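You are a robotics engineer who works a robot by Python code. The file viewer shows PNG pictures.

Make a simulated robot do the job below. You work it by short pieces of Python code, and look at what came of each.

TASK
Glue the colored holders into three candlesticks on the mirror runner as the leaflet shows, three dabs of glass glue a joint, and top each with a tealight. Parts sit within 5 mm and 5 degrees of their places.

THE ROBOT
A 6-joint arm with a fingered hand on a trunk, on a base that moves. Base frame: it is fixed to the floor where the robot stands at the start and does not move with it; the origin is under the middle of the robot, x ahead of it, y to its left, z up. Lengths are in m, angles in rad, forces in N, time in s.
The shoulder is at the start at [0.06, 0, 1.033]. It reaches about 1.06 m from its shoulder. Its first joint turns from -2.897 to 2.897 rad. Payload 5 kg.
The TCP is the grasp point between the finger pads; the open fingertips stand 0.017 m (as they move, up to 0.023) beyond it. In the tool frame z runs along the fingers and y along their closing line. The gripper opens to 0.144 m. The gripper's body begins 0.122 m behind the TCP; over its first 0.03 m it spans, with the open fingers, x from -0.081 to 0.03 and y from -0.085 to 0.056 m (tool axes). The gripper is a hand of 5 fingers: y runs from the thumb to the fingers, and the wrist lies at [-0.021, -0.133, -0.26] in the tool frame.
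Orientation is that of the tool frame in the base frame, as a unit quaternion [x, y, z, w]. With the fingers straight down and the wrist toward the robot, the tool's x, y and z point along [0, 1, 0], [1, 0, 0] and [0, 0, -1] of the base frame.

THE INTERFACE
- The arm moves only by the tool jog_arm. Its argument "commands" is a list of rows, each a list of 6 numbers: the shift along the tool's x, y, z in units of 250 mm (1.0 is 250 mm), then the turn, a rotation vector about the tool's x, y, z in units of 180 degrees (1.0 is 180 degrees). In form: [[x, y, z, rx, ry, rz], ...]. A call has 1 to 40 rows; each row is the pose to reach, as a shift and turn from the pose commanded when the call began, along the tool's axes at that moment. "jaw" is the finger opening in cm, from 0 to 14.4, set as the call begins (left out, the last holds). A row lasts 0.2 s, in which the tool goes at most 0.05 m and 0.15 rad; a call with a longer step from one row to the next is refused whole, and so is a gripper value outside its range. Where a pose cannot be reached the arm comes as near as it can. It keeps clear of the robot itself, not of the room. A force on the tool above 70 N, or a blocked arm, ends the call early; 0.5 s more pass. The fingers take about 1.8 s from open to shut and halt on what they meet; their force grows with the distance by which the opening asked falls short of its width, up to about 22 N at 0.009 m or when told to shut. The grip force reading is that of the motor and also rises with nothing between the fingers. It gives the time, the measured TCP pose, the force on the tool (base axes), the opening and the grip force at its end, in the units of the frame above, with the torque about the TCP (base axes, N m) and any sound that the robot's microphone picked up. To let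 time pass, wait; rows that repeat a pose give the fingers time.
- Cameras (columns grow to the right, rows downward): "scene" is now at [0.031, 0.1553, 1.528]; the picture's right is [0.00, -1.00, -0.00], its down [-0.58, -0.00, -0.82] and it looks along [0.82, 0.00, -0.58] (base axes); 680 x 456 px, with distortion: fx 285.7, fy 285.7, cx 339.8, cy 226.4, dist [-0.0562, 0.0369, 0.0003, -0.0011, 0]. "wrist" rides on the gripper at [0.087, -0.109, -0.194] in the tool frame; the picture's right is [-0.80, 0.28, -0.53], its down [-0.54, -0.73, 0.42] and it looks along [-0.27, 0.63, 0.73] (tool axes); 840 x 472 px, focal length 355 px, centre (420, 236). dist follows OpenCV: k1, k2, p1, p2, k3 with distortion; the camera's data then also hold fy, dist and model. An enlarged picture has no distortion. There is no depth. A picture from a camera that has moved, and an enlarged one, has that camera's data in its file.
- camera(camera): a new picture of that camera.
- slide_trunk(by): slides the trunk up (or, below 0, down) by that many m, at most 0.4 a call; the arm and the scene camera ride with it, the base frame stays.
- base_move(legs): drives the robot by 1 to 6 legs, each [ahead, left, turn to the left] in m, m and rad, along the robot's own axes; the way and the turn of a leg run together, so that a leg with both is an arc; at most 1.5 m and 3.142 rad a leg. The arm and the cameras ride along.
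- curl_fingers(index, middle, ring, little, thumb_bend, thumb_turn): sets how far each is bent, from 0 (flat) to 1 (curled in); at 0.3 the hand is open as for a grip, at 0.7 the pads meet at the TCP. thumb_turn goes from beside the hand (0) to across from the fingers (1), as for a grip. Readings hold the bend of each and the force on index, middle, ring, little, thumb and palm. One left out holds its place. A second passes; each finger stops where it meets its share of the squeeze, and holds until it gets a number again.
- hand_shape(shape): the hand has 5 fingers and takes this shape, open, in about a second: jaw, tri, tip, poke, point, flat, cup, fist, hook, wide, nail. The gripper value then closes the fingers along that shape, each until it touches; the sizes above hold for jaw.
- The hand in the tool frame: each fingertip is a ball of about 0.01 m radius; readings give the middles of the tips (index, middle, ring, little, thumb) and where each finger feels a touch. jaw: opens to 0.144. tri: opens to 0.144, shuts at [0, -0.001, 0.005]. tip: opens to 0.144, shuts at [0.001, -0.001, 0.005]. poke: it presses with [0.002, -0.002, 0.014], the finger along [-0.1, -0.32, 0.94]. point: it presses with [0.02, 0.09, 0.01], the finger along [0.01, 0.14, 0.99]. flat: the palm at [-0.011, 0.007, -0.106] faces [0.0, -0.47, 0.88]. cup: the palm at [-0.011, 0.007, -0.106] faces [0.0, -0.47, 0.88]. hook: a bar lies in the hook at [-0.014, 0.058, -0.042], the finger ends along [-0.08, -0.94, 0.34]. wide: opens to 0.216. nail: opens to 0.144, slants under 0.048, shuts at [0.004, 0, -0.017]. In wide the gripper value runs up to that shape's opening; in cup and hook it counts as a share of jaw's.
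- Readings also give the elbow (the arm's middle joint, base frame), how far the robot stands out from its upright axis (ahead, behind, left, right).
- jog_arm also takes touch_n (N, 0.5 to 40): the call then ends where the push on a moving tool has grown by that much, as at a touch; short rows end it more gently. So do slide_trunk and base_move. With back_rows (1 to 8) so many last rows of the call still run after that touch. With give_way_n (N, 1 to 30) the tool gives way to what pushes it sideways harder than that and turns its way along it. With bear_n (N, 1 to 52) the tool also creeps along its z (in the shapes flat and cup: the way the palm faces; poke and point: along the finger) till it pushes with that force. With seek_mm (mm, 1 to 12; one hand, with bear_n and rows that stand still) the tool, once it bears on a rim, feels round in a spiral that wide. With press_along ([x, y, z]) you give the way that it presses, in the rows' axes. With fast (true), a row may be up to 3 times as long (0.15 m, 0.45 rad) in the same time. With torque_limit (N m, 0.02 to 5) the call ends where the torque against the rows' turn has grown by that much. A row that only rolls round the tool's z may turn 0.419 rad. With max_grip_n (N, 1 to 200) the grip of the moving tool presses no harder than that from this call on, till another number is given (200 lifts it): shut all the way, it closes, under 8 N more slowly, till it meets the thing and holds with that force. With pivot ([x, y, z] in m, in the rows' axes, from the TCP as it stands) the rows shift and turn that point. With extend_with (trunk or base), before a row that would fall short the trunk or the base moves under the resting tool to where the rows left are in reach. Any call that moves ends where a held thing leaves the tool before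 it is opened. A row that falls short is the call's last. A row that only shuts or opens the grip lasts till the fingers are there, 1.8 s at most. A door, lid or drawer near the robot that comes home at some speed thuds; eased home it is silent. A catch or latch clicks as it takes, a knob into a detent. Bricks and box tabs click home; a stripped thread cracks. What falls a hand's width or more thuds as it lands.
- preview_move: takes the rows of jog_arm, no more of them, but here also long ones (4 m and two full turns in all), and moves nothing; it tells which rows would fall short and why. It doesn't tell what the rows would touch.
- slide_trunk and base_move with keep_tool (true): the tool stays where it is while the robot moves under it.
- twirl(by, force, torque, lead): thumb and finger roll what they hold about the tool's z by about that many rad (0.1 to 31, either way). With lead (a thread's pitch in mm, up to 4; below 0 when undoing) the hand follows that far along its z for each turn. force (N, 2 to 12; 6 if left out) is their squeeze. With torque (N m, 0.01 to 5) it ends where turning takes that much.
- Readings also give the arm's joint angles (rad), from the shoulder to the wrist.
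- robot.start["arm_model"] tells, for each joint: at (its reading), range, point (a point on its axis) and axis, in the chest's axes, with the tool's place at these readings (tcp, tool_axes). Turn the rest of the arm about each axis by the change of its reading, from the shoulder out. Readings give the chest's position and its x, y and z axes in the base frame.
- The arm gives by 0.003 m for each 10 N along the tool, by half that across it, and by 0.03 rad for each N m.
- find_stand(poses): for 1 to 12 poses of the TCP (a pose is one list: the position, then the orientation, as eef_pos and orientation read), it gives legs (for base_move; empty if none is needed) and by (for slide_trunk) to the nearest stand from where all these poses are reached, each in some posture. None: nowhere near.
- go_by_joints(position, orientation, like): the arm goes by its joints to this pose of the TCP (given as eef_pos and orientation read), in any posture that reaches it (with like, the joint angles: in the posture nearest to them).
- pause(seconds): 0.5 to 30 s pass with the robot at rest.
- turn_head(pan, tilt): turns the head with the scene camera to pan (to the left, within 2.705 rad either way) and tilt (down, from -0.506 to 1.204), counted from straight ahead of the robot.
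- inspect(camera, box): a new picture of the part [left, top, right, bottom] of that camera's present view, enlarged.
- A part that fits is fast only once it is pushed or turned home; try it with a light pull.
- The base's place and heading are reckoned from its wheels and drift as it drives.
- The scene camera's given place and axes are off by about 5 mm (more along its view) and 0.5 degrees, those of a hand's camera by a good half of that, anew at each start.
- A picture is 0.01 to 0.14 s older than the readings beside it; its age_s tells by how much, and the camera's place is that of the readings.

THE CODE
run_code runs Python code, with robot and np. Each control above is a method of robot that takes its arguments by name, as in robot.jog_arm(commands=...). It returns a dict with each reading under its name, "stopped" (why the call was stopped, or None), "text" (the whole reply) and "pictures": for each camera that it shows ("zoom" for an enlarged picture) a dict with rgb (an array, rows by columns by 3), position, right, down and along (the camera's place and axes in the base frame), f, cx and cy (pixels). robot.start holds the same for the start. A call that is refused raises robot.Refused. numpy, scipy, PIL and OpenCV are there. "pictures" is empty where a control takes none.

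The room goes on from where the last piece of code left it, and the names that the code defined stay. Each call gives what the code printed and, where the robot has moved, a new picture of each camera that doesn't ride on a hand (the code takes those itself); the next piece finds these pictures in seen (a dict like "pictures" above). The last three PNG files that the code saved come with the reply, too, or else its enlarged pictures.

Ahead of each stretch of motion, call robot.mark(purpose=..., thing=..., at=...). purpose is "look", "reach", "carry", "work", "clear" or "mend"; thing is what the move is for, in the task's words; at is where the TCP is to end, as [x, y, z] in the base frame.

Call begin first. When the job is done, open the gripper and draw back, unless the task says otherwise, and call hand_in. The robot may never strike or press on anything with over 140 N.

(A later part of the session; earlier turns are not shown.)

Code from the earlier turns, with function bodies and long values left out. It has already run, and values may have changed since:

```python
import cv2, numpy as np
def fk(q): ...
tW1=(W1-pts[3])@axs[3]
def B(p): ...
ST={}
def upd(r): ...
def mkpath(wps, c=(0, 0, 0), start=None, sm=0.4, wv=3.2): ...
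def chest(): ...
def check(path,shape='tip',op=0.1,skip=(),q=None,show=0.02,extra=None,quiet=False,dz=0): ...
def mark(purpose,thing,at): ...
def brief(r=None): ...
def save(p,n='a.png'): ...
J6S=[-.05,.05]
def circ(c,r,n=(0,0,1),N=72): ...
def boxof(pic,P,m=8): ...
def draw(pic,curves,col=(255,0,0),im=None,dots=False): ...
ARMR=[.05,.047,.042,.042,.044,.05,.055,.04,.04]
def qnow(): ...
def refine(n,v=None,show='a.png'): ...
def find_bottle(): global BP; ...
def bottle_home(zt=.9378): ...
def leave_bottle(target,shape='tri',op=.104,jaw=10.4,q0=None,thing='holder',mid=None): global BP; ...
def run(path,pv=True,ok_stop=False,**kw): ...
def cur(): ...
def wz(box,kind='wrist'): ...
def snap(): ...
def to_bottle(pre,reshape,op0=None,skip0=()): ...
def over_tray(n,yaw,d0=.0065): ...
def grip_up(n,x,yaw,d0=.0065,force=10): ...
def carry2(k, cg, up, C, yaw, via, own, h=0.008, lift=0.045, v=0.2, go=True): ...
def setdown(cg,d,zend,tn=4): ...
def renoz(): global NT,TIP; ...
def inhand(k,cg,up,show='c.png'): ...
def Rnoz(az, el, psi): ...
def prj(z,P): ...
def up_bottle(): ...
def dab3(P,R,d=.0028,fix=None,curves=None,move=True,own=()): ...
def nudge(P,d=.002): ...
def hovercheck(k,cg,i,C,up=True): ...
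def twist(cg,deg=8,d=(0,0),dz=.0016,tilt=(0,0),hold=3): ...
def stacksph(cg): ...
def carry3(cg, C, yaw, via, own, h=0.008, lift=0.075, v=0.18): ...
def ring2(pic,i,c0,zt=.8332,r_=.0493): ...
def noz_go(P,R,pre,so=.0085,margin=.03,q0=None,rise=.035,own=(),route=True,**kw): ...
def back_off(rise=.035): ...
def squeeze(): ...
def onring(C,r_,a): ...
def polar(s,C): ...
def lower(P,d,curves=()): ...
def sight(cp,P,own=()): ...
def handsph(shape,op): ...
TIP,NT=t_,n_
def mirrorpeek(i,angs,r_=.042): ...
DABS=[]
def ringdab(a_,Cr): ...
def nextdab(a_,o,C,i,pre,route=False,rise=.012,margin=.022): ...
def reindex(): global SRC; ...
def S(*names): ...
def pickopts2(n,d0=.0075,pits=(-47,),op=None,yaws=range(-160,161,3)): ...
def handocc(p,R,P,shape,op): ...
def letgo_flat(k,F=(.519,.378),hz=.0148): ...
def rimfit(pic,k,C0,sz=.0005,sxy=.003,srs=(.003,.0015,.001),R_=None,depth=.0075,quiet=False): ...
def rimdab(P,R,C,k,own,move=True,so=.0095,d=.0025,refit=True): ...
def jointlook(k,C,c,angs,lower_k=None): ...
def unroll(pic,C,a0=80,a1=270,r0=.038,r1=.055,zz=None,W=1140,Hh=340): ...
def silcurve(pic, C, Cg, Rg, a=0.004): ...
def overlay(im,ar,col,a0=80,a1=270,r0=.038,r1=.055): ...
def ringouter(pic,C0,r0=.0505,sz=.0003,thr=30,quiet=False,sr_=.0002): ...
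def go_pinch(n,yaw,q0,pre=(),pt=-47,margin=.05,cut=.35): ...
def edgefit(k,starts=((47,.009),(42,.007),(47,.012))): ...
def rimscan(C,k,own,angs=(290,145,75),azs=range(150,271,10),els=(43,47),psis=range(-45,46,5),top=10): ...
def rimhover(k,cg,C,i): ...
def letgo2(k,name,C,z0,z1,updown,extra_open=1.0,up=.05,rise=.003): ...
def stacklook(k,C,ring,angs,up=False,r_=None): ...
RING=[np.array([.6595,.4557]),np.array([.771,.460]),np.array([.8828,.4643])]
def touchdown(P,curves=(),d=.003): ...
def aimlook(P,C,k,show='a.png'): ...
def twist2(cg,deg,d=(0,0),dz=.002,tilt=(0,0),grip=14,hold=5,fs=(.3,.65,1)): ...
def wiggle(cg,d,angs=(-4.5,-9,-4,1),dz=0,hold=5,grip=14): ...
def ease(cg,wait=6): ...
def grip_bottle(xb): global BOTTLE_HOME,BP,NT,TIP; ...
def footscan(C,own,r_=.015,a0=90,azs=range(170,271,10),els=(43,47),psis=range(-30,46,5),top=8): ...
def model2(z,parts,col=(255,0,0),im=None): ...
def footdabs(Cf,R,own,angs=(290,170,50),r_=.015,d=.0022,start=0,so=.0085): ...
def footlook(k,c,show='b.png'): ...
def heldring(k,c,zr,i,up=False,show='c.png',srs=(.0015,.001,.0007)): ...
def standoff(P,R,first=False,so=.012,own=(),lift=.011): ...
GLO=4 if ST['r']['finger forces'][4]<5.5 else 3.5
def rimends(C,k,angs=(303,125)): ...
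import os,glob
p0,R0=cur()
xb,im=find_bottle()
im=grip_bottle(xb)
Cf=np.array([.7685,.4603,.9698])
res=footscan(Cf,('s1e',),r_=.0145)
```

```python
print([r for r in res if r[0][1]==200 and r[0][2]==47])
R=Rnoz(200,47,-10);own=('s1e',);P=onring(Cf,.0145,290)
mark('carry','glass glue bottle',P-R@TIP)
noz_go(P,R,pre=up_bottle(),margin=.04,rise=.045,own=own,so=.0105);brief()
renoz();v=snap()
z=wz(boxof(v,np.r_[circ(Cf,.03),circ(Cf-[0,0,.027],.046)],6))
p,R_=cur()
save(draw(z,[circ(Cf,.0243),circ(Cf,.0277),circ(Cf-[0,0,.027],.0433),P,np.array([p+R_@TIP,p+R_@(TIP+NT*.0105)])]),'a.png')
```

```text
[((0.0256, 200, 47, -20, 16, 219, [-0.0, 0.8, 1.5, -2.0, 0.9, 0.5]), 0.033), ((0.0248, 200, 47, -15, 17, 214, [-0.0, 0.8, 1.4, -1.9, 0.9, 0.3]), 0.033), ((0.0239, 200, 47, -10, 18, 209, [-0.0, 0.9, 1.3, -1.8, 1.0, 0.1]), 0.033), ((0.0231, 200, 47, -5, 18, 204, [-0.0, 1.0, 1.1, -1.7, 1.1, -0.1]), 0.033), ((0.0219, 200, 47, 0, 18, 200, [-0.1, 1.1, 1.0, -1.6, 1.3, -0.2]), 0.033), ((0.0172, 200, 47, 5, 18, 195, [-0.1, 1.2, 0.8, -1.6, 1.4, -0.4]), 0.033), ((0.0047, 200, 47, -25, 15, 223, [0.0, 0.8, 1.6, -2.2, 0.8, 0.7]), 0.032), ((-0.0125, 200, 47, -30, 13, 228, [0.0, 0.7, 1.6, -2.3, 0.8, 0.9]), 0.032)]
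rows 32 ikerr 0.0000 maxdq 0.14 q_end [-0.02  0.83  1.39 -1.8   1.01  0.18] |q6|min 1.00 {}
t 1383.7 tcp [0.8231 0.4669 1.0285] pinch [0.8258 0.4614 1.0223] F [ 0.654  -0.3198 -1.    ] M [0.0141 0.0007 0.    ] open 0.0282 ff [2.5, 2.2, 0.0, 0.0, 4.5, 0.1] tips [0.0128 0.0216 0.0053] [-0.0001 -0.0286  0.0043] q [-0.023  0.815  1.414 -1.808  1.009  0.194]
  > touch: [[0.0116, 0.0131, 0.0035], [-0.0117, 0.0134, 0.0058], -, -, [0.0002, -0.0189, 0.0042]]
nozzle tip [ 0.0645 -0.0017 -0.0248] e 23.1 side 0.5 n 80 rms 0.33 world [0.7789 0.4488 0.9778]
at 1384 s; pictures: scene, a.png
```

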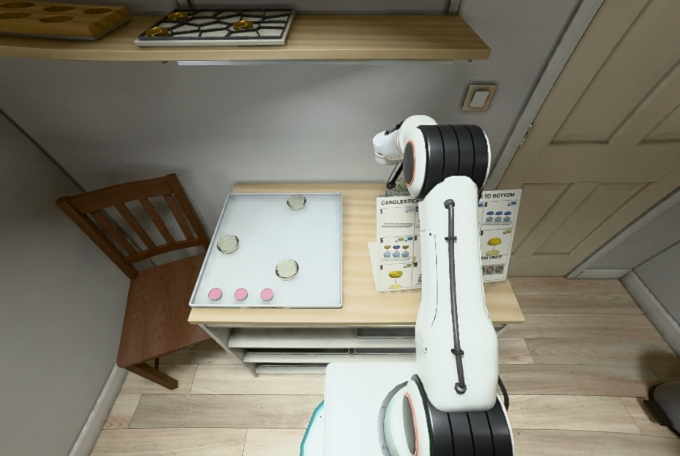

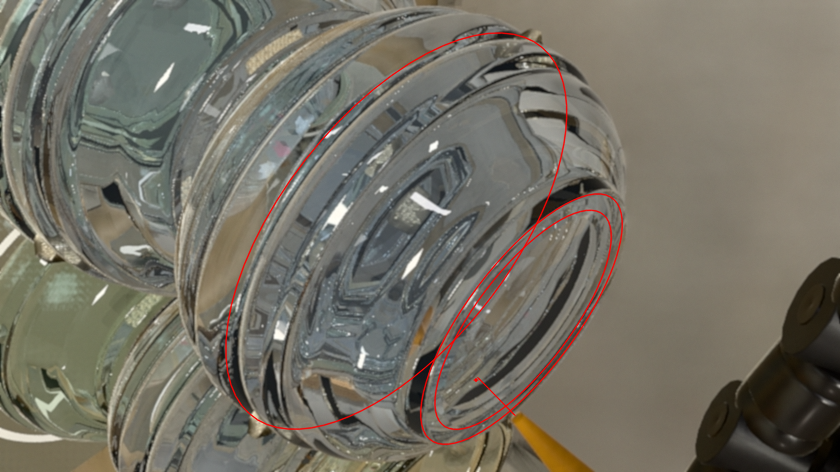

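```python
DABS.clear();mark('work','glass glue dabs on the middle blue holder',P-R@TIP)
i,s=footdabs(Cf,R,own,r_=.0145,d=.0024);print(i,s,DABS)
```

```text
nozzle tip [ 0.064  -0.0021 -0.0257] e 23.5 side 0.2 n 80 rms 0.34 world [0.7781 0.4488 0.9786]
  off axis mm [ 1.9  0.1 -1.8]
t 1385.5 tip-P [1.3 1.9 2.3] F [0.18, 0.27, -0.21]
  dab seen, area 2988 off mm [5.7 2.7 0. ]
  r 15.2 angle -46
nozzle tip [ 0.0639 -0.0028 -0.0252] e 23.3 side -0.2 n 80 rms 0.28 world [0.7604 0.4632 0.9754]
  off axis mm [-0.8  1.5  0.2]
t 1388.6 tip-P [0.5 1.  0.9] F [0.26, -0.32, -0.35]
  dab seen, area 3371 off mm [ 4.1 -0.3  0. ]
  r 10.5 angle 168
nozzle tip [ 0.0643 -0.0021 -0.0248] e 23.0 side 0.7 n 80 rms 0.31 world [0.7846 0.4735 0.9758]
  off axis mm [-0.7 -0.1  0.6]
t 1391.6 tip-P [1.3 1.8 1.3] F [-0.4, 0.01, -0.49]
  dab seen, area 3756 off mm [2.2 1.2 0. ]
  r 16.9 angle 47
2 [0.7801 0.4726 0.9698] [1385.5, 1388.6, 1391.6]
at 1392 s; pictures: scene, a.png
```

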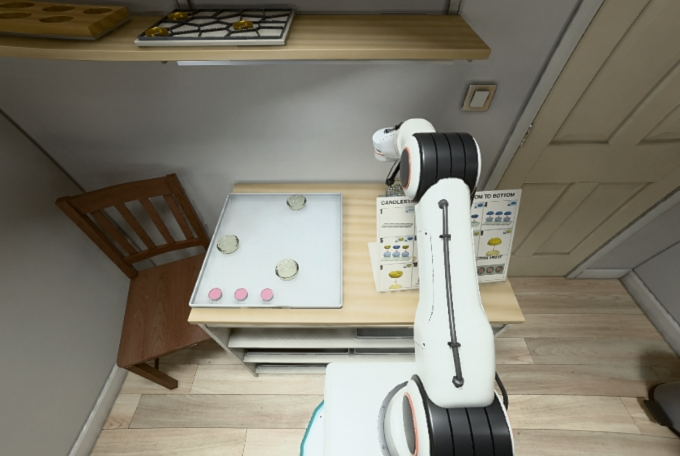

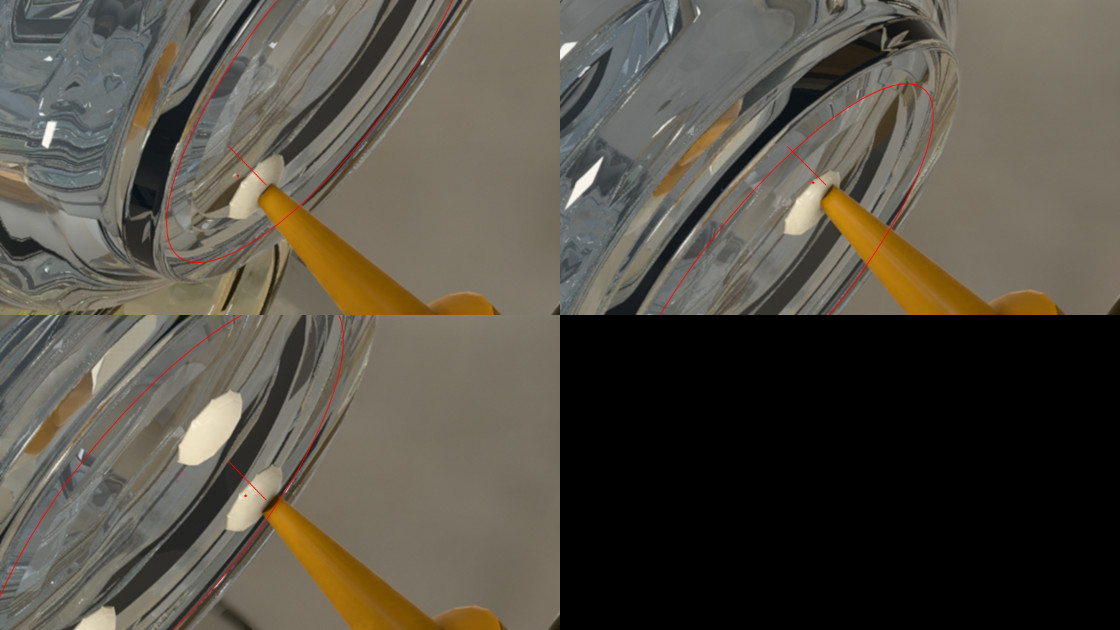

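```python
bottle_home();brief()
leave_bottle(over_tray('y5',-46),op=.0868,jaw=8.7,thing='yellow holder');brief()
x=refine('y5');print(x,ST['r']['time']-DABS[0])
```

```text
stop: stopped in row 4: the force on the tool changed by as much a
bottle tip [0.3815 0.0865 0.9394] t 1400.3
t 1400.3 tcp [0.3843 0.0838 0.8706] pinch [0.3819 0.092  0.8749] F [-0.6914 -0.3194  0.2   ] M [-0.0067 -0.0074  0.01  ] open 0.0236 ff [2.4, 3.2, 0.0, 0.0, 5.9, 0.0] tips [0.0134 0.0206 0.0057] [ 0.0005 -0.0281  0.005 ] q [-1.241  0.941  2.042 -1.477  1.609 -2.452]
  > touch: [[0.0115, 0.0125, 0.0037], [-0.0122, 0.0133, 0.0068], -, -, [0.0001, -0.0197, 0.0045]]
  > stopped in row 4: the force on the tool changed by as much as was asked; the commanded pose now lies on the row's line, as far along as the tool got
rows 44 ikerr 0.0000 maxdq 0.13 q_end [-0.89  0.6   1.85 -1.13  1.13  1.97] |q6|min 1.13 {}
t 1412.1 tcp [0.2759 0.1659 0.8878] pinch [0.27   0.1699 0.8821] F [ 0.3046 -0.4089  0.3   ] M [-0.0416 -0.0163  0.02  ] open 0.0869 ff [0.0, 0.1, 0.1, 0.0, 0.0, 0.0] tips [0.0137 0.0521 0.006 ] [ 0.0003 -0.0552  0.0054] q [-0.892  0.602  1.857 -1.131  1.131  1.972]
rest [0.2758 0.1646 0.8548] n [88] rms 0.43
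shift mm [ 1.7 -0.6  1. ]
[0.2758 0.1646 0.8548] 26.59999999999991
at 1412 s; pictures: scene, a.png
```

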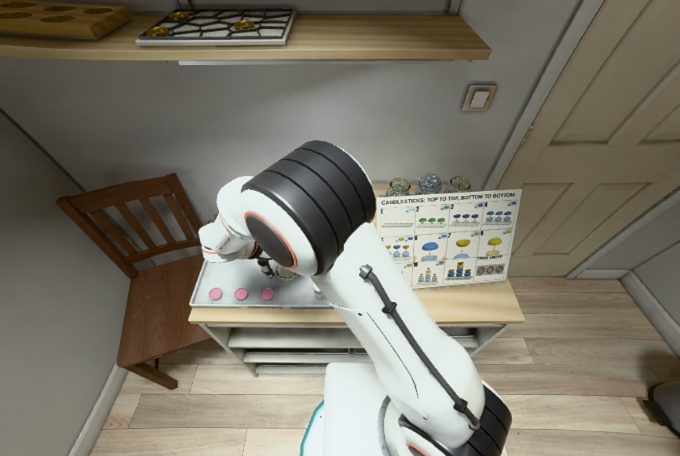

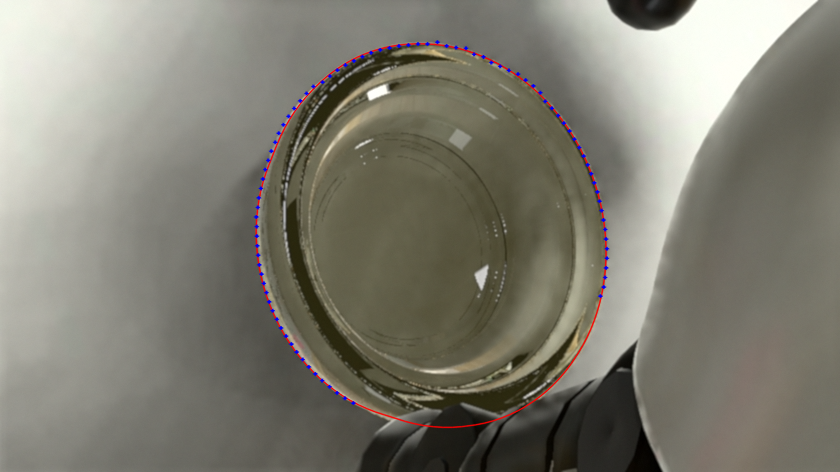

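```python
cg0=grip_up('y5',x,-46)
if ST['r']['finger forces'][4]<7: upd(robot.jog_arm(commands=[[0]*6]*2,jaw=0,max_grip_n=10));brief();snap()
cgm=inhand('y',cg0,True)
print(cg0,cgm)
import subprocess
print(subprocess.run("grep -h 'carry2(' /workdir/runs/* | tail -8",shell=True,capture_output=True,text=True).stdout[-1500:])
```

```text
rows 5 ikerr 0.0000 maxdq 0.03 q_end [-0.89  0.67  1.85 -1.15  1.08  2.05] |q6|min 1.08 {}
t 1415.2 tcp [0.2751 0.1648 0.8502] pinch [0.2703 0.1684 0.8455] F [-0.5501 -0.312   2.2   ] M [-0.0201 -0.0223  0.    ] open 0.0672 ff [5.0, 4.7, 0.0, 0.0, 9.6, 0.0] tips [0.0124 0.0434 0.0057] [-0.0004 -0.0453  0.0036] q [-0.892  0.675  1.848 -1.148  1.079  2.049]
  > mean force: [-0.11, 0.1, 0.14]
  > touch: [[0.01, 0.0357, 0.0056], [-0.0121, 0.0355, 0.0055], -, -, [-0.0011, -0.0367, 0.0042]]
cg model [-0.0004 -0.0002 -0.0025] seen [-0.0011 -0.0007 -0.0025] touch y -5.000000000000143e-05
[-0.0004 -0.0002 -0.0025] [-0.0008 -0.0005 -0.0025]
at 1415 s; pictures: scene, c.png
```

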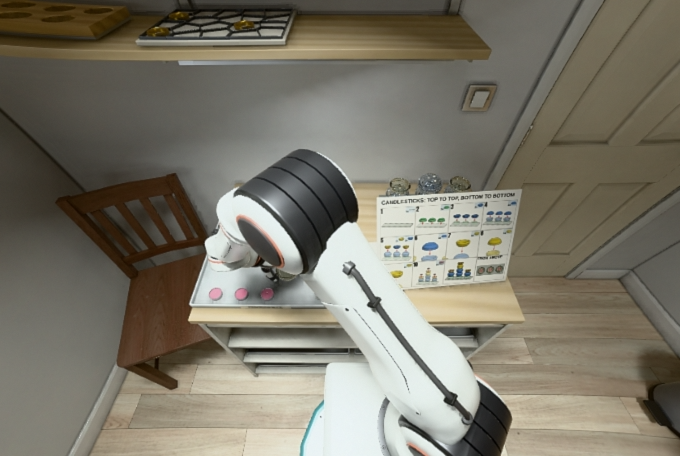

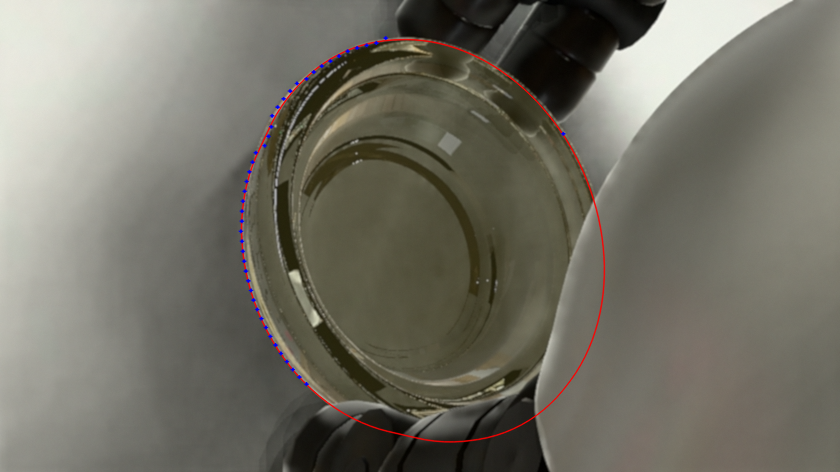

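```python
cg=np.array([-.001,-.0006,-.0025]);C=np.array([.7698,.4600,.9968])
via=[(.40,.37,.975),(.60,.455,1.035)]
pa=carry2('y',cg,True,C,-40,via,'s1e',go=False);print(len(pa))
carry2('y',cg,True,C,-40,via,'s1e');brief()
v=snap();p,R=cur();c=p+R@cg;print(c,ST['r']['time']-DABS[0])
xh,xr=heldring('y',c,c[2],1,up=True)
```

```text
rows 17 ikerr 0.0000 maxdq 0.11 q_end [ 0.14  0.62  1.43 -0.78  0.7   0.8 ] |q6|min 0.70 {'shelf': (0.0068, 'j6', 12), 's1e': (0.0275, 'held', 16)}
rows 3 ikerr 0.0000 maxdq 0.03 q_end [ 0.16  0.65  1.44 -0.79  0.65  0.82] |q6|min 0.65 {}
23
rows 17 ikerr 0.0000 maxdq 0.11 q_end [ 0.14  0.62  1.43 -0.78  0.7   0.8 ] |q6|min 0.70 {'shelf': (0.0068, 'j6', 12), 's1e': (0.0275, 'held', 16)}
rows 3 ikerr 0.0000 maxdq 0.03 q_end [ 0.16  0.65  1.44 -0.79  0.65  0.82] |q6|min 0.65 {}
t 1420.7 tcp [0.7688 0.4611 1.0038] pinch [0.7637 0.4643 0.9991] F [ 0.1038 -0.6318 -1.1   ] M [ 0.0416  0.0163 -0.01  ] open 0.067 ff [4.7, 4.6, 0.0, 0.0, 9.3, 0.0] tips [0.0124 0.0434 0.0057] [-0.0004 -0.0453  0.0036] q [ 0.159  0.648  1.44  -0.801  0.66   0.831]
  > touch: [[0.01, 0.0356, 0.0056], [-0.0117, 0.0365, 0.0047], -, -, [-0.0011, -0.0374, 0.0039]]
[0.7694 0.4601 1.0056] 35.200000000000045
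rest [0.7688 0.46   1.0056] n [43] rms 0.57
holder-ring mm: seen [ -1.2  -0.  172.5] model [ -0.6   0.  172.5] ring [0.77   0.4601] 62
at 1421 s; pictures: scene, c.png
```

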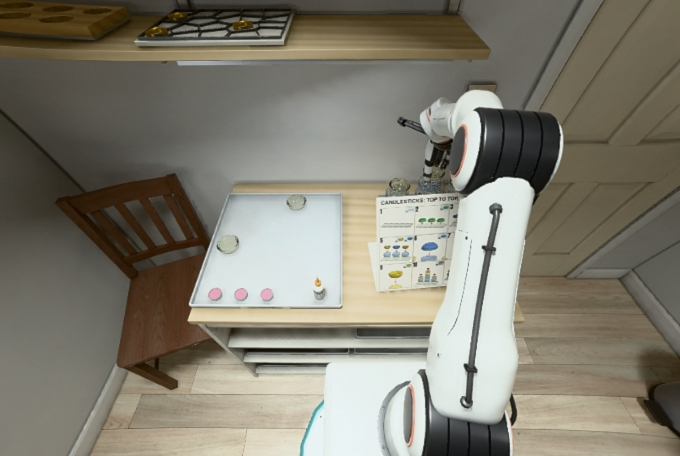

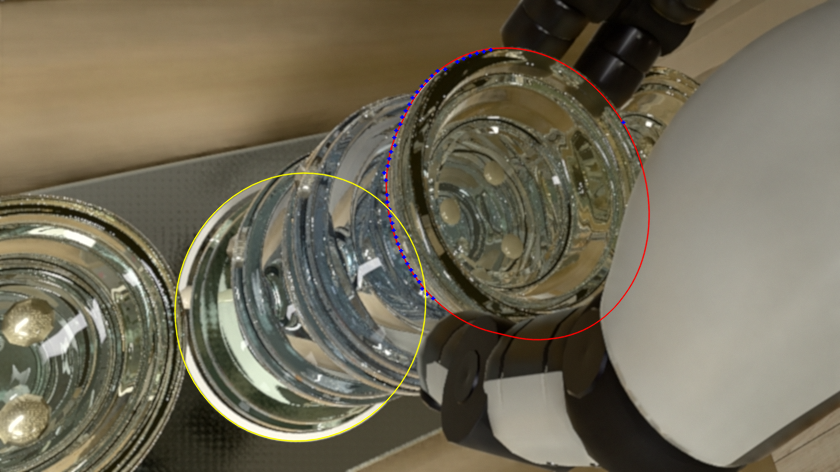

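```python
c,v=setdown(cg,[.0003,0],.9963,tn=5)
z=footlook('y',c)
xh,xr=heldring('y',c,.9968,1,up=True)
```

```text
stop: stopped in row 5: the force on the tool changed by as much a
t 1422.2 tcp [0.7693 0.4597 0.9957] pinch [0.7641 0.4628 0.991 ] F [ 0.1629 -1.7617  0.3   ] M [-0.0082  0.0208 -0.04  ] open 0.0671 ff [5.0, 4.8, 0.0, 0.0, 9.7, 0.0] tips [0.0124 0.0434 0.0057] [-0.0004 -0.0453  0.0036] q [ 0.159  0.654  1.443 -0.81   0.648  0.846]
  > touch: [[0.0104, 0.0365, 0.0042], [-0.0125, 0.0364, 0.0046], -, -, [-0.0011, -0.0368, 0.004]]
  > stopped in row 5: the force on the tool changed by as much as was asked; the commanded pose now lies on the row's line, as far along as the tool got
held by model [0.7691 0.4592 0.9975] since first dab 36.7
rest [0.7691 0.4593 0.9968] n [45] rms 0.53
holder-ring mm: seen [ -0.8  -0.3 163.7] model [ -0.8  -0.4 164.4] ring [0.7699 0.4596] 55
at 1422 s; pictures: scene, b.png, c.png
```

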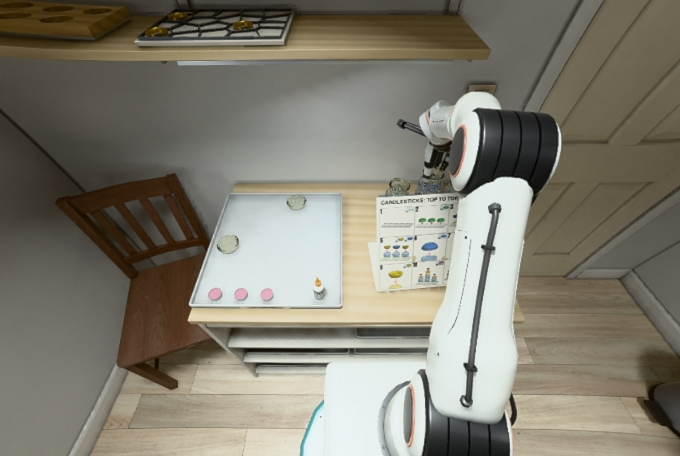

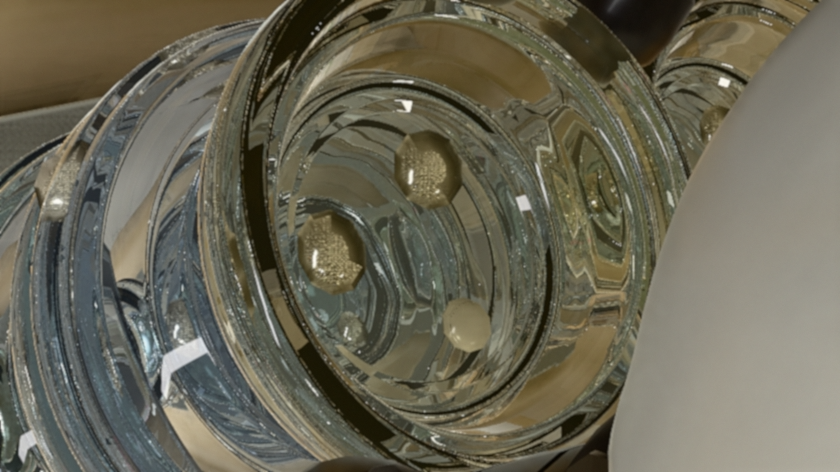

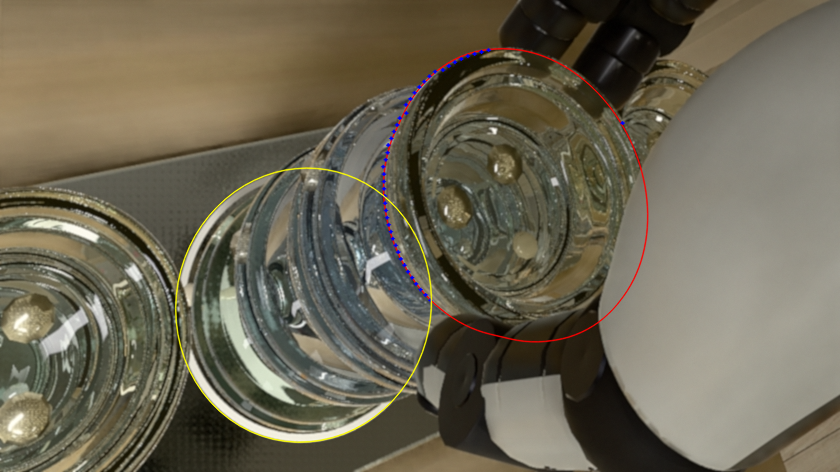

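```python
mark('work','yellow holder, pressed home on its glue',cur()[0])
c=twist2(cg,8,(0,0),dz=.002,tilt=(.45,.35),grip=10,fs=(.4,.8,1))
z=footlook('y',c)
xh,xr=heldring('y',c,.9968,1,up=True)
```

```text
t 1423.9 tcp [0.7691 0.4606 0.9936] pinch [0.7633 0.4628 0.9894] F [-2.3261  1.1529  1.6   ] M [-0.0156  0.0275 -0.02  ] open 0.0676 ff [4.4, 5.4, 0.0, 0.0, 10.0, 0.0] tips [0.0126 0.0427 0.0048] [-0.0004 -0.0453  0.0036] q [ 0.192  0.637  1.478 -0.656  0.529  0.648]
  > mean force: [-0.54, 1.26, 3.24]
  > touch: [[0.0103, 0.0359, 0.005], [-0.0126, 0.0359, 0.0049], -, -, [-0.0014, -0.0367, 0.0037]]
held by model [0.7699 0.4593 0.9968] since 38.4
rest [0.7703 0.4591 0.9968] n [43] rms 0.40
holder-ring mm: seen [ -0.6  -0.9 163.7] model [ -1.   -0.7 163.8] ring [0.7709 0.46  ] 65
at 1424 s; pictures: scene, b.png, c.png
```

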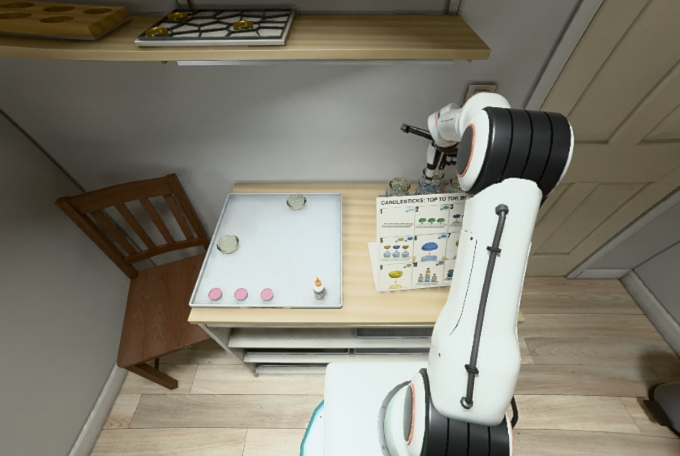

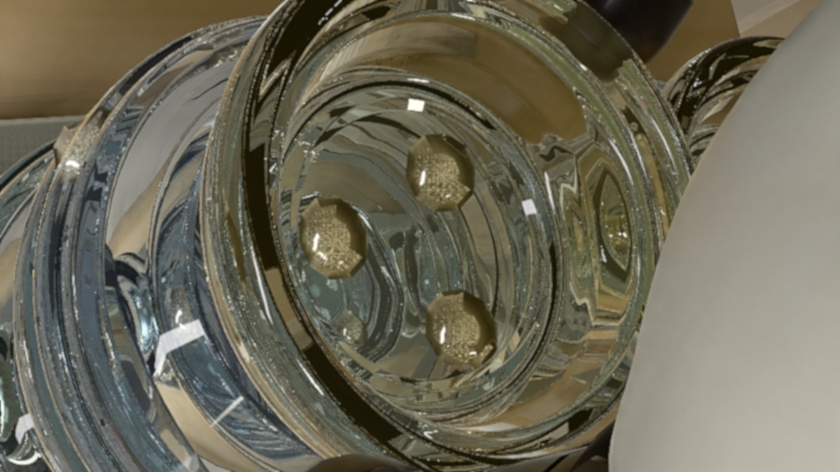

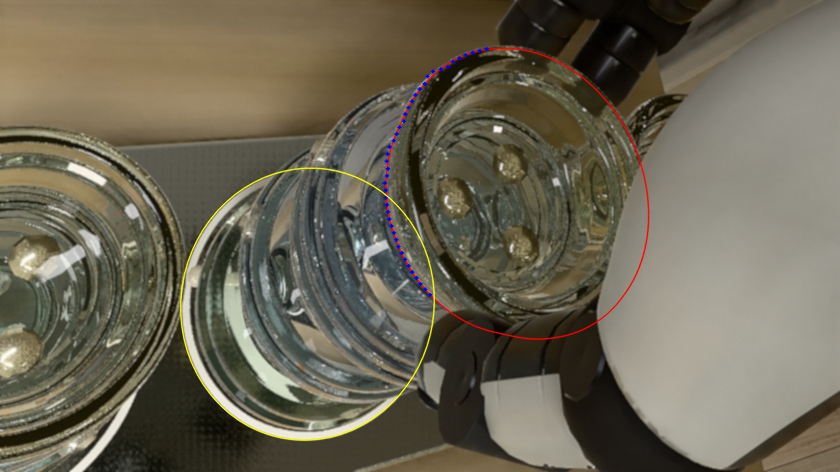

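```python
S('envd','check','safe','clearq','handsph','Rd','go_pinch','pickopts2','pinch_pick','to_flip','edgefit','roll','letgo_flat','scene_rest','regrasp','rimhover')
```

```text
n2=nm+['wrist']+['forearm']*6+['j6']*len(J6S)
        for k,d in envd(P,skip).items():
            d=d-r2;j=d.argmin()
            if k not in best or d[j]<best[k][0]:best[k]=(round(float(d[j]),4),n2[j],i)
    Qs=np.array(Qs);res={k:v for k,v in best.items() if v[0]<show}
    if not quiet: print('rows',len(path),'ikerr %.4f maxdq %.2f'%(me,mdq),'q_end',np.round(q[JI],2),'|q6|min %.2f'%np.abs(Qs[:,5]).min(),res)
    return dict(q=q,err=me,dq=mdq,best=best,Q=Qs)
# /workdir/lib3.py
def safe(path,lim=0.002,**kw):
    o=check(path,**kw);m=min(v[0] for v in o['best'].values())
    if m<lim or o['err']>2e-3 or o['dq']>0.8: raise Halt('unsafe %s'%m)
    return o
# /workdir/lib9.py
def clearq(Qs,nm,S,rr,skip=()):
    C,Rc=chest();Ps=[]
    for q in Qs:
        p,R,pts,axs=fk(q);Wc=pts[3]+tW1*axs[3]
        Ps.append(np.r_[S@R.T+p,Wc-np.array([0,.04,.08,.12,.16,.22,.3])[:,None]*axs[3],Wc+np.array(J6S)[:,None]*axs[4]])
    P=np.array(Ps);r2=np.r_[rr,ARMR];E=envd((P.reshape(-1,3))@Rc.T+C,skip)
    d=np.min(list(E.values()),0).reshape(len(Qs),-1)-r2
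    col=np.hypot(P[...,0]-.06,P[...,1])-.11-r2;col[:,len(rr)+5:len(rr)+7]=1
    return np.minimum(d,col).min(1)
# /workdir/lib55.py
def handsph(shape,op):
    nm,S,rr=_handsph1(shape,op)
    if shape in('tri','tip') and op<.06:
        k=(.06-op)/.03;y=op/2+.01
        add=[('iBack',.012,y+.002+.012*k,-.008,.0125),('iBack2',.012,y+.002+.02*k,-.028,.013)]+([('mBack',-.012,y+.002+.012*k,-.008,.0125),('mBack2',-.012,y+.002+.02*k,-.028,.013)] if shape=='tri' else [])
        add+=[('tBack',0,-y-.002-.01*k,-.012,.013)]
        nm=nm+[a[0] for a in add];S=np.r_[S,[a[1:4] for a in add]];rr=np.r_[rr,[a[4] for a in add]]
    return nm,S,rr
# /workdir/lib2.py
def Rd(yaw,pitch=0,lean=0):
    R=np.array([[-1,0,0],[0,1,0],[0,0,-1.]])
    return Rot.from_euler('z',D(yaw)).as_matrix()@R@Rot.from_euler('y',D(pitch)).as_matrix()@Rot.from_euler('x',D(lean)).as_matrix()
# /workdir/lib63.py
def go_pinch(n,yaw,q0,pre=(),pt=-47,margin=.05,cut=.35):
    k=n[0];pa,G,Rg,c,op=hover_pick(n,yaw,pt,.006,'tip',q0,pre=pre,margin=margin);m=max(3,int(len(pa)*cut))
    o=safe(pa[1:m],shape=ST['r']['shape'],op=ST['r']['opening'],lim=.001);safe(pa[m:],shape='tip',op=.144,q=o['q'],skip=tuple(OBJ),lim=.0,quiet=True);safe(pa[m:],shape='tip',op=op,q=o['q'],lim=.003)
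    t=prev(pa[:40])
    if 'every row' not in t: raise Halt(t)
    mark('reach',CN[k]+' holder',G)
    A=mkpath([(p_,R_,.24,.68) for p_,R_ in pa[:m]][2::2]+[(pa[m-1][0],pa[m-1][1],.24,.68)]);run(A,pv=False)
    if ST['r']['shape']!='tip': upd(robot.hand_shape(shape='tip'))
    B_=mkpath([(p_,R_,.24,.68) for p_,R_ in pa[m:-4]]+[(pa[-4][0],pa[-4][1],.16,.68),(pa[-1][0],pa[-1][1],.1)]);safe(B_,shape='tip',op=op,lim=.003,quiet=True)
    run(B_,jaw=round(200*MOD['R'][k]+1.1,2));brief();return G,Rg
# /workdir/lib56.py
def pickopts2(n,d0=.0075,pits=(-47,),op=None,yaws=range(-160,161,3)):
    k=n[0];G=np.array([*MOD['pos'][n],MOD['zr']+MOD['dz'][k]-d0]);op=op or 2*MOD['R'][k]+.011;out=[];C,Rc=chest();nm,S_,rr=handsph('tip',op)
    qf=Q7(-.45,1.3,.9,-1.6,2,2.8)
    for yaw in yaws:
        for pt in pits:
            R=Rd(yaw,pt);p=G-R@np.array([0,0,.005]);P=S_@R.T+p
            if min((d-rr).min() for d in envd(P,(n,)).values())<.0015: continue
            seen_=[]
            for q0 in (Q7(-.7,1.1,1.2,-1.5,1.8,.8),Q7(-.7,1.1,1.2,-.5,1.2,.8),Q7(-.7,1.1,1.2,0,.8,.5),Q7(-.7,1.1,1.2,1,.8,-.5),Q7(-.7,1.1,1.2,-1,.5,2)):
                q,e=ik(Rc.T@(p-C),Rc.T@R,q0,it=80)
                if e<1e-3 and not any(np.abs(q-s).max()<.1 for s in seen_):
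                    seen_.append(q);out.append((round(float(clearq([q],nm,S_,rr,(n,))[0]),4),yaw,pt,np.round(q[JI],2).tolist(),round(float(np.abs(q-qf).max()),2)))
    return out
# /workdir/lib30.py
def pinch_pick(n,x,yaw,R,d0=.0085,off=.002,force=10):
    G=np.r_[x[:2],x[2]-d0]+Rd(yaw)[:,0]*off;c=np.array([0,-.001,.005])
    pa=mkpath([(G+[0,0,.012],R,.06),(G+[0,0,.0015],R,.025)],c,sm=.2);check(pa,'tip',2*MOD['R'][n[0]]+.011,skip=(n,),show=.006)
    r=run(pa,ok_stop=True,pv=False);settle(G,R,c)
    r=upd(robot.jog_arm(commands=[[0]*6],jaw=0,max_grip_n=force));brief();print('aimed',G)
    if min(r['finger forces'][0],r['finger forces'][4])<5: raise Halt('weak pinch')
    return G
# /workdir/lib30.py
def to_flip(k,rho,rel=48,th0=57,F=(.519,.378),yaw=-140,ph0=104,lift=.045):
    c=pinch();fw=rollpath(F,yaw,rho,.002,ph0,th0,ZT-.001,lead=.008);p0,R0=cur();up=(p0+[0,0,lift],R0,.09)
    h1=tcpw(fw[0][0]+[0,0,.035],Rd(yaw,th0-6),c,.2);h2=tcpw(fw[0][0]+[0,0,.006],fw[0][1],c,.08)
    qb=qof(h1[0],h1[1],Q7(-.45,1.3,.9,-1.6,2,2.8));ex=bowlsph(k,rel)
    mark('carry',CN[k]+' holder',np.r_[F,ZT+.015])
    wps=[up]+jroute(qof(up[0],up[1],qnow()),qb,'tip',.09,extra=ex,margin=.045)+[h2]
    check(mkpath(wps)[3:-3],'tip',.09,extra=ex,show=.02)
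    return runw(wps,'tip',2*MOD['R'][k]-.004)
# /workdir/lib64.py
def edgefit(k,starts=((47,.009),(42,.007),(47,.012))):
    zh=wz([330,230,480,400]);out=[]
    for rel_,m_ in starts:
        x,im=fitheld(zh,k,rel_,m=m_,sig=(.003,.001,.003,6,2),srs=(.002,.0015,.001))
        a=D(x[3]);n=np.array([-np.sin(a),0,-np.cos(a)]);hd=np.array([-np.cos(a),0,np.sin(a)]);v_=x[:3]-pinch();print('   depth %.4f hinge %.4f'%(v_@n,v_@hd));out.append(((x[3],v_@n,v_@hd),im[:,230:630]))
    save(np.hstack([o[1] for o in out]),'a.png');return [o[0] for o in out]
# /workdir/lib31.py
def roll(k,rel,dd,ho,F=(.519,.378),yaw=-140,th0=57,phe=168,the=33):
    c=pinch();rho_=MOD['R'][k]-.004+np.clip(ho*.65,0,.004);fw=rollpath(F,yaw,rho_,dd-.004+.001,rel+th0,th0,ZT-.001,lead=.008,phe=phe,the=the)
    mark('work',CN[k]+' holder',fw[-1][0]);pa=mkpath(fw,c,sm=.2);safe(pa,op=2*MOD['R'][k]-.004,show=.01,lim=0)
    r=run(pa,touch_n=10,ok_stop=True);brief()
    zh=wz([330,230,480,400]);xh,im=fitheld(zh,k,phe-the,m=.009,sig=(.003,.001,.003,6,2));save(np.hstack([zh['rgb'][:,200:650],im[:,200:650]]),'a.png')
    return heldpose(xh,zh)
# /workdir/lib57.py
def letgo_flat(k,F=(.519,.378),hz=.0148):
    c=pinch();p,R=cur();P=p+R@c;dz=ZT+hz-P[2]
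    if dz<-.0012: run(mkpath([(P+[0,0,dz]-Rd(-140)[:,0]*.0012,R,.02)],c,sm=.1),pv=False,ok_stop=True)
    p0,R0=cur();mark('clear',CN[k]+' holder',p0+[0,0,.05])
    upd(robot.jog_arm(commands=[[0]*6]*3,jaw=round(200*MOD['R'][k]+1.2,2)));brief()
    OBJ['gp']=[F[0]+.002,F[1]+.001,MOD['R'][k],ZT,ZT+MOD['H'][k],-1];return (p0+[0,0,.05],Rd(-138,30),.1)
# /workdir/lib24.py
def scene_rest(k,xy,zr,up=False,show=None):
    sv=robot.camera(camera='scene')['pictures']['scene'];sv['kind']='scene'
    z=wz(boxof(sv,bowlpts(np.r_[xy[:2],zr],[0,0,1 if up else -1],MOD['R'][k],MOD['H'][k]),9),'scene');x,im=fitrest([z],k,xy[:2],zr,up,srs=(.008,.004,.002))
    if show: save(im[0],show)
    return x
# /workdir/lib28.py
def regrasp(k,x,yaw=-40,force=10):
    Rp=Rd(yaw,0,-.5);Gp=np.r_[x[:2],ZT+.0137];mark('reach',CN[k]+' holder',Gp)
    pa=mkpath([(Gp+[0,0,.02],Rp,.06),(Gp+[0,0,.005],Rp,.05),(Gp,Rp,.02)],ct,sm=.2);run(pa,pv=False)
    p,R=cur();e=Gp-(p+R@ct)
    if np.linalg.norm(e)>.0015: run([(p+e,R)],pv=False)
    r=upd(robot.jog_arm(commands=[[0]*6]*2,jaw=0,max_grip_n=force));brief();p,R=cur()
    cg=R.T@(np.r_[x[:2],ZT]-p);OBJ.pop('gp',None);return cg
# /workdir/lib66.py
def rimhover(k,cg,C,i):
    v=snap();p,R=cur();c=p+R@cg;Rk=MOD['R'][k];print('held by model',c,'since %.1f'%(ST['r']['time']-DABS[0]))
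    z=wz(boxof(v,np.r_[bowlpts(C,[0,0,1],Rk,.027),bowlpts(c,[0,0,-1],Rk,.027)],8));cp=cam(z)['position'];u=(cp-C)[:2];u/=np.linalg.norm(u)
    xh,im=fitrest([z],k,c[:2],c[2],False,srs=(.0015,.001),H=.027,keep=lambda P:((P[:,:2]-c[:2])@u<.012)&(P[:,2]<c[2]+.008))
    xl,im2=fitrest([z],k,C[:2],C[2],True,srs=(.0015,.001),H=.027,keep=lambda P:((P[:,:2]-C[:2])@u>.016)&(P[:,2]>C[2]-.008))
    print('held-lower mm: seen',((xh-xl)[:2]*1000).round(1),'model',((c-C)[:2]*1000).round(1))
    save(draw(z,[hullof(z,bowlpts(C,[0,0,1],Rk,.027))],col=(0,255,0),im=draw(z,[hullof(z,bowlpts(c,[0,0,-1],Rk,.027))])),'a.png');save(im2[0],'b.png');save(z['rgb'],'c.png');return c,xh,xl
at 1424 s; pictures: none, as the robot has not moved
```

```python
S('envd','hover_pick','jroute','qof','rollpath','fitheld');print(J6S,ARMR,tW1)
```

```text
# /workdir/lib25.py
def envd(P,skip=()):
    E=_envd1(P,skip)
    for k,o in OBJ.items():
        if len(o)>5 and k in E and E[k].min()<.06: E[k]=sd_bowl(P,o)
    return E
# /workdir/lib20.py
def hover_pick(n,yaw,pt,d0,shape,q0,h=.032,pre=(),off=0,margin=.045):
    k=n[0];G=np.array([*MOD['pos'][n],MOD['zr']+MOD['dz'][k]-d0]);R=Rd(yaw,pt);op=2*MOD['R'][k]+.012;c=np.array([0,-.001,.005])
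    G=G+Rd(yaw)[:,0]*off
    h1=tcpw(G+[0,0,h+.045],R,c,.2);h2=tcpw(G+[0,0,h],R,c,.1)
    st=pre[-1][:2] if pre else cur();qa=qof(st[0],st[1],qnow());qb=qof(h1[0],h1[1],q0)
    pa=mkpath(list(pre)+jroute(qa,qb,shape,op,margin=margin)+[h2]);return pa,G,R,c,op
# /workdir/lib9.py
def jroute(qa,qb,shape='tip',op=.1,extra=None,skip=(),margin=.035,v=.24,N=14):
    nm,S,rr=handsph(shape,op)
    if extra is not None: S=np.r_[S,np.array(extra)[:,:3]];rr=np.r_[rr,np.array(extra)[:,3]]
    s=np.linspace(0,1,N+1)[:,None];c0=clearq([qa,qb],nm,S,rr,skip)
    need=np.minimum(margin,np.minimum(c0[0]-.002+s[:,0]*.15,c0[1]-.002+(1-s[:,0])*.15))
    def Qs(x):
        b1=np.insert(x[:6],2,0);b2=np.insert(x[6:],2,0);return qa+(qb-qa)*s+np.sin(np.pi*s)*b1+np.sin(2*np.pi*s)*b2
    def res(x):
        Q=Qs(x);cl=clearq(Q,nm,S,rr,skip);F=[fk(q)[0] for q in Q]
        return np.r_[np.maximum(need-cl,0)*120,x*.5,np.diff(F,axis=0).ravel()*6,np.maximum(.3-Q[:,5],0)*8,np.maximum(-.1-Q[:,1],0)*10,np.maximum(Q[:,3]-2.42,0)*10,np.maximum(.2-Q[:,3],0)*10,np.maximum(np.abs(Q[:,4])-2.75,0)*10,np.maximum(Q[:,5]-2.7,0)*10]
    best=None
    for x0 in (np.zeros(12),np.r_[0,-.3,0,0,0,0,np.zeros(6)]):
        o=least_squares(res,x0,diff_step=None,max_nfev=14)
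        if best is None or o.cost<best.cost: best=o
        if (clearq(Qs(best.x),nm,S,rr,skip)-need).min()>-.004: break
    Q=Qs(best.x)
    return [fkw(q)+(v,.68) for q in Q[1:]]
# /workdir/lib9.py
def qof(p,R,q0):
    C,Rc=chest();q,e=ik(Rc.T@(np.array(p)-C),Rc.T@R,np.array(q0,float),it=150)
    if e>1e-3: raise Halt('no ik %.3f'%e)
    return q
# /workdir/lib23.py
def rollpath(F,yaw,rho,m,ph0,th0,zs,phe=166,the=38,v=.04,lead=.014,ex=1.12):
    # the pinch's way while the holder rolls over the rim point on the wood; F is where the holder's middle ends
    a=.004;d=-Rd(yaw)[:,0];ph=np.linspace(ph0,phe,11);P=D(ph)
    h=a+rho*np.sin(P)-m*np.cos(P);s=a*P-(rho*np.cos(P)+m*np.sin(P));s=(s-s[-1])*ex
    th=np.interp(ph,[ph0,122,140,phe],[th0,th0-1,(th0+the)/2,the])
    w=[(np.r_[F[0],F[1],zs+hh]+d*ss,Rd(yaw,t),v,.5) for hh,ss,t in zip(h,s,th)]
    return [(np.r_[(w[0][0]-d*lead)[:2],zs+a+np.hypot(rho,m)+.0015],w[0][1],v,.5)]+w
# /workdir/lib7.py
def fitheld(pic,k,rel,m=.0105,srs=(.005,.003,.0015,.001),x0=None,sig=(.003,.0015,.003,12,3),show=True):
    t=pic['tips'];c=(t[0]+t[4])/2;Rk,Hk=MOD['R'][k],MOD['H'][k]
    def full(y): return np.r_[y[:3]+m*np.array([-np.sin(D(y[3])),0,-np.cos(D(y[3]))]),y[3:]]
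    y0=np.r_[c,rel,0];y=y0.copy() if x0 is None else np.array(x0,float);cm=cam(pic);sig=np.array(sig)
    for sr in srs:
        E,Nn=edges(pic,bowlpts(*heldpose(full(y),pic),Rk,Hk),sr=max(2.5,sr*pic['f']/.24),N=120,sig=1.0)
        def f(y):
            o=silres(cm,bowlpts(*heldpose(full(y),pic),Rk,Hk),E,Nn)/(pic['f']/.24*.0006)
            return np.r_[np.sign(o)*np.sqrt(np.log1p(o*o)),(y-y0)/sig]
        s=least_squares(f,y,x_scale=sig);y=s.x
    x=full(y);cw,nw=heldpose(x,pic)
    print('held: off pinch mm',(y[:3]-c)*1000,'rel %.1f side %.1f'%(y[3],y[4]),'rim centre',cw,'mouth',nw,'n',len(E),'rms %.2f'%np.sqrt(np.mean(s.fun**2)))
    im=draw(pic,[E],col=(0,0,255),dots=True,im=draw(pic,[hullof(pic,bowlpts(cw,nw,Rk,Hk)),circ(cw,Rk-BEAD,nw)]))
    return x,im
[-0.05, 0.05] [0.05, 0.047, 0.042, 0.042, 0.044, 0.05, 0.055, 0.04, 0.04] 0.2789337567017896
at 1424 s; pictures: none, as the robot has not moved
```

```python
import inspect
print(subprocess.run("grep -n -i 'shelf' /workdir/lib*.py | head -20",shell=True,capture_output=True,text=True).stdout[:3000])
p0,R0=cur()
for dz in (.02,.03,.04,.05):
    o=check([(p0+[0,0,dz],R0)],'tri',.087,show=.05)
C_,Rc_=chest();p,Rr,pts,axs=fk(qnow());Wc=pts[3]+tW1*axs[3];print('wrist',Rc_@Wc+C_,Rc_@axs[4])
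```

```text
/workdir/lib12.py:4:    E={'table':sd_box(P,(0,0,0),(0.995,0.603,ZT)),'wall':0.615-P[:,1],'shelf':sd_box(P,(-.6,.345,1.378),(.79,.62,1.46)),'leaflet':sd_leaf(P),
/workdir/lib2.py:64:    E={'table':sd_box(P,(0,0,0),(0.992,0.59,ZT)),'wall':0.598-P[:,1],'shelf':sd_box(P,(-.6,.335,1.385),(.79,.62,1.46)),'leaflet':sd_leaf(P),

rows 1 ikerr 0.0000 maxdq 0.05 q_end [ 0.19  0.61  1.47 -0.63  0.56  0.59] |q6|min 0.56 {'shelf': (0.0356, 'j6', 0), 's1e': (0.0343, 'ttip', 0)}
rows 1 ikerr 0.0000 maxdq 0.08 q_end [ 0.19  0.6   1.46 -0.62  0.58  0.57] |q6|min 0.58 {'shelf': (0.0273, 'j6', 0), 's1e': (0.0429, 'ttip', 0)}
rows 1 ikerr 0.0000 maxdq 0.10 q_end [ 0.19  0.59  1.45 -0.61  0.6   0.55] |q6|min 0.60 {'shelf': (0.0192, 'j6', 0)}
rows 1 ikerr 0.0000 maxdq 0.12 q_end [ 0.19  0.58  1.44 -0.6   0.63  0.53] |q6|min 0.63 {'shelf': (0.0117, 'j6', 0)}
wrist [0.7156 0.3335 1.2538] [-0.6449  0.279  -0.7115]
at 1424 s; pictures: none, as the robot has not moved
```

```python
ease(cg,wait=.6)
pre=letgo2('y','s1f',[.7701,.4593],.9698,.9975,1,extra_open=1.1,up=.032,rise=.001)
run(mkpath(pre),pv=False);brief()
xh,xr=stacklook('y',[.7701,.4593,.9968],RING[1],None,up=True)
z=footlook('y',xh)
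print(xh,ST['r']['time']-DABS[0])
o=pickopts2('y1');o=sorted(o,key=lambda t:-t[0])
for t in o[:30]: print(t)
```

```text
ease: turn -0.2 up 0.0003
t 1425.8 tcp [0.7692 0.4605 0.9938] pinch [0.7628 0.4629 0.9878] F [-0.2077  1.2637  2.6   ] M [-0.0216  0.006  -0.03  ] open 0.0681 ff [2.1, 2.3, 0.1, 0.0, 4.6, 0.0] tips [0.0132 0.0437 0.0068] [ 0.0001 -0.0465  0.0052] q [ 0.192  0.637  1.478 -0.654  0.529  0.646]
  > mean force: [-0.07, 1.16, 2.76]
  > touch: [[0.0106, 0.0359, 0.0049], [-0.0119, 0.0356, 0.0051], -, -, [-0.001, -0.0371, 0.0035]]
open 0.0874 [0.0, 0.0, 0.0, 0.1, 0.0, 0.0]
t 1429.2 tcp [0.7682 0.4605 1.0248] pinch [0.7629 0.4629 1.0201] F [-0.4163 -0.1634  0.    ] M [ 0.0216 -0.006   0.04  ] open 0.0874 ff [0.0, 0.1, 0.0, 0.0, 0.1, 0.0] tips [0.0116 0.053  0.0057] [-0.0003 -0.0546  0.0037] q [ 0.192  0.597  1.461 -0.621  0.586  0.574]
ring outer [0.7704 0.4596 0.8331 0.0508] n 65 rms 0.10
rest [0.7699 0.4592 0.9969] n [85] rms 0.75
holder-ring mm [ -0.4  -0.4 163.8]
[0.7699 0.4592 0.9969] 43.700000000000045
(0.0114, 59, -47, [-0.53, 0.96, 1.52, -2.6, 0.45, 1.51], 1.55)
(0.0114, 62, -47, [-0.51, 0.95, 1.54, -2.76, 0.43, 1.62], 1.57)
(0.0114, 68, -47, [-0.48, 0.94, 1.56, 0.26, -0.42, -1.06], 3.86)
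(0.0114, 71, -47, [-0.46, 0.93, 1.57, 0.09, -0.42, -0.94], 3.74)
(0.0114, 74, -47, [-0.44, 0.93, 1.58, -0.08, -0.43, -0.82], 3.62)
(0.0114, 77, -47, [-0.42, 0.93, 1.58, -0.24, -0.44, -0.71], 3.51)
(0.0114, 80, -47, [-0.4, 0.93, 1.58, -0.39, -0.46, -0.6], 3.4)
(0.0114, 83, -47, [-0.38, 0.93, 1.57, -0.52, -0.49, -0.5], 3.3)
(0.0114, 86, -47, [-0.36, 0.94, 1.57, -0.65, -0.52, -0.41], 3.21)
(0.0114, 89, -47, [-0.34, 0.94, 1.55, -0.77, -0.55, -0.32], 3.12)
(0.0114, 92, -47, [-0.32, 0.95, 1.54, -0.87, -0.58, -0.25], 3.05)
(0.0114, 95, -47, [-0.3, 0.96, 1.52, -0.97, -0.62, -0.18], 2.98)
(0.0114, 98, -47, [-0.28, 0.97, 1.5, -1.06, -0.66, -0.12], 2.92)
(0.0114, 101, -47, [-0.27, 0.98, 1.47, -1.14, -0.71, -0.06], 2.86)
(0.0114, 104, -47, [-0.25, 1.0, 1.45, -1.21, -0.75, -0.01], 2.81)
(0.0114, 107, -47, [-0.23, 1.01, 1.41, -1.27, -0.8, 0.04], 2.8)
(0.0114, 110, -47, [-0.22, 1.03, 1.38, -1.33, -0.85, 0.09], 2.85)
(0.0114, 113, -47, [-0.21, 1.05, 1.34, -1.39, -0.91, 0.13], 2.91)
(0.0114, 116, -47, [-0.2, 1.07, 1.3, -1.43, -0.96, 0.18], 2.96)
(0.0114, 119, -47, [-0.19, 1.09, 1.25, -1.48, -1.02, 0.22], 3.02)
(0.0114, 122, -47, [-0.18, 1.12, 1.2, -1.51, -1.08, 0.25], 3.08)
(0.01, 56, -47, [-0.55, 0.97, 1.49, -2.46, 0.47, 1.4], 1.53)
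(0.01, 125, -47, [-0.17, 1.14, 1.14, -1.55, -1.14, 0.29], 3.14)
(0.0079, 128, -47, [-0.16, 1.18, 1.08, -1.57, -1.21, 0.33], 3.21)
(0.0078, 53, -47, [-0.57, 0.98, 1.47, -2.33, 0.5, 1.3], 1.5)
(0.0058, 131, -47, [-0.15, 1.21, 1.01, -1.6, -1.27, 0.37], 3.27)
(0.0057, 50, -47, [-0.58, 1.0, 1.44, -2.21, 0.53, 1.2], 1.6)
(0.004, 134, -47, [-0.15, 1.25, 0.93, -1.61, -1.34, 0.42], 3.34)
(0.0038, 47, -47, [-0.6, 1.02, 1.41, -2.1, 0.57, 1.12], 1.68)
(0.0022, 137, -47, [-0.14, 1.29, 0.85, -1.63, -1.42, 0.46], 3.42)
at 1429 s; pictures: scene, a.png, b.png
```

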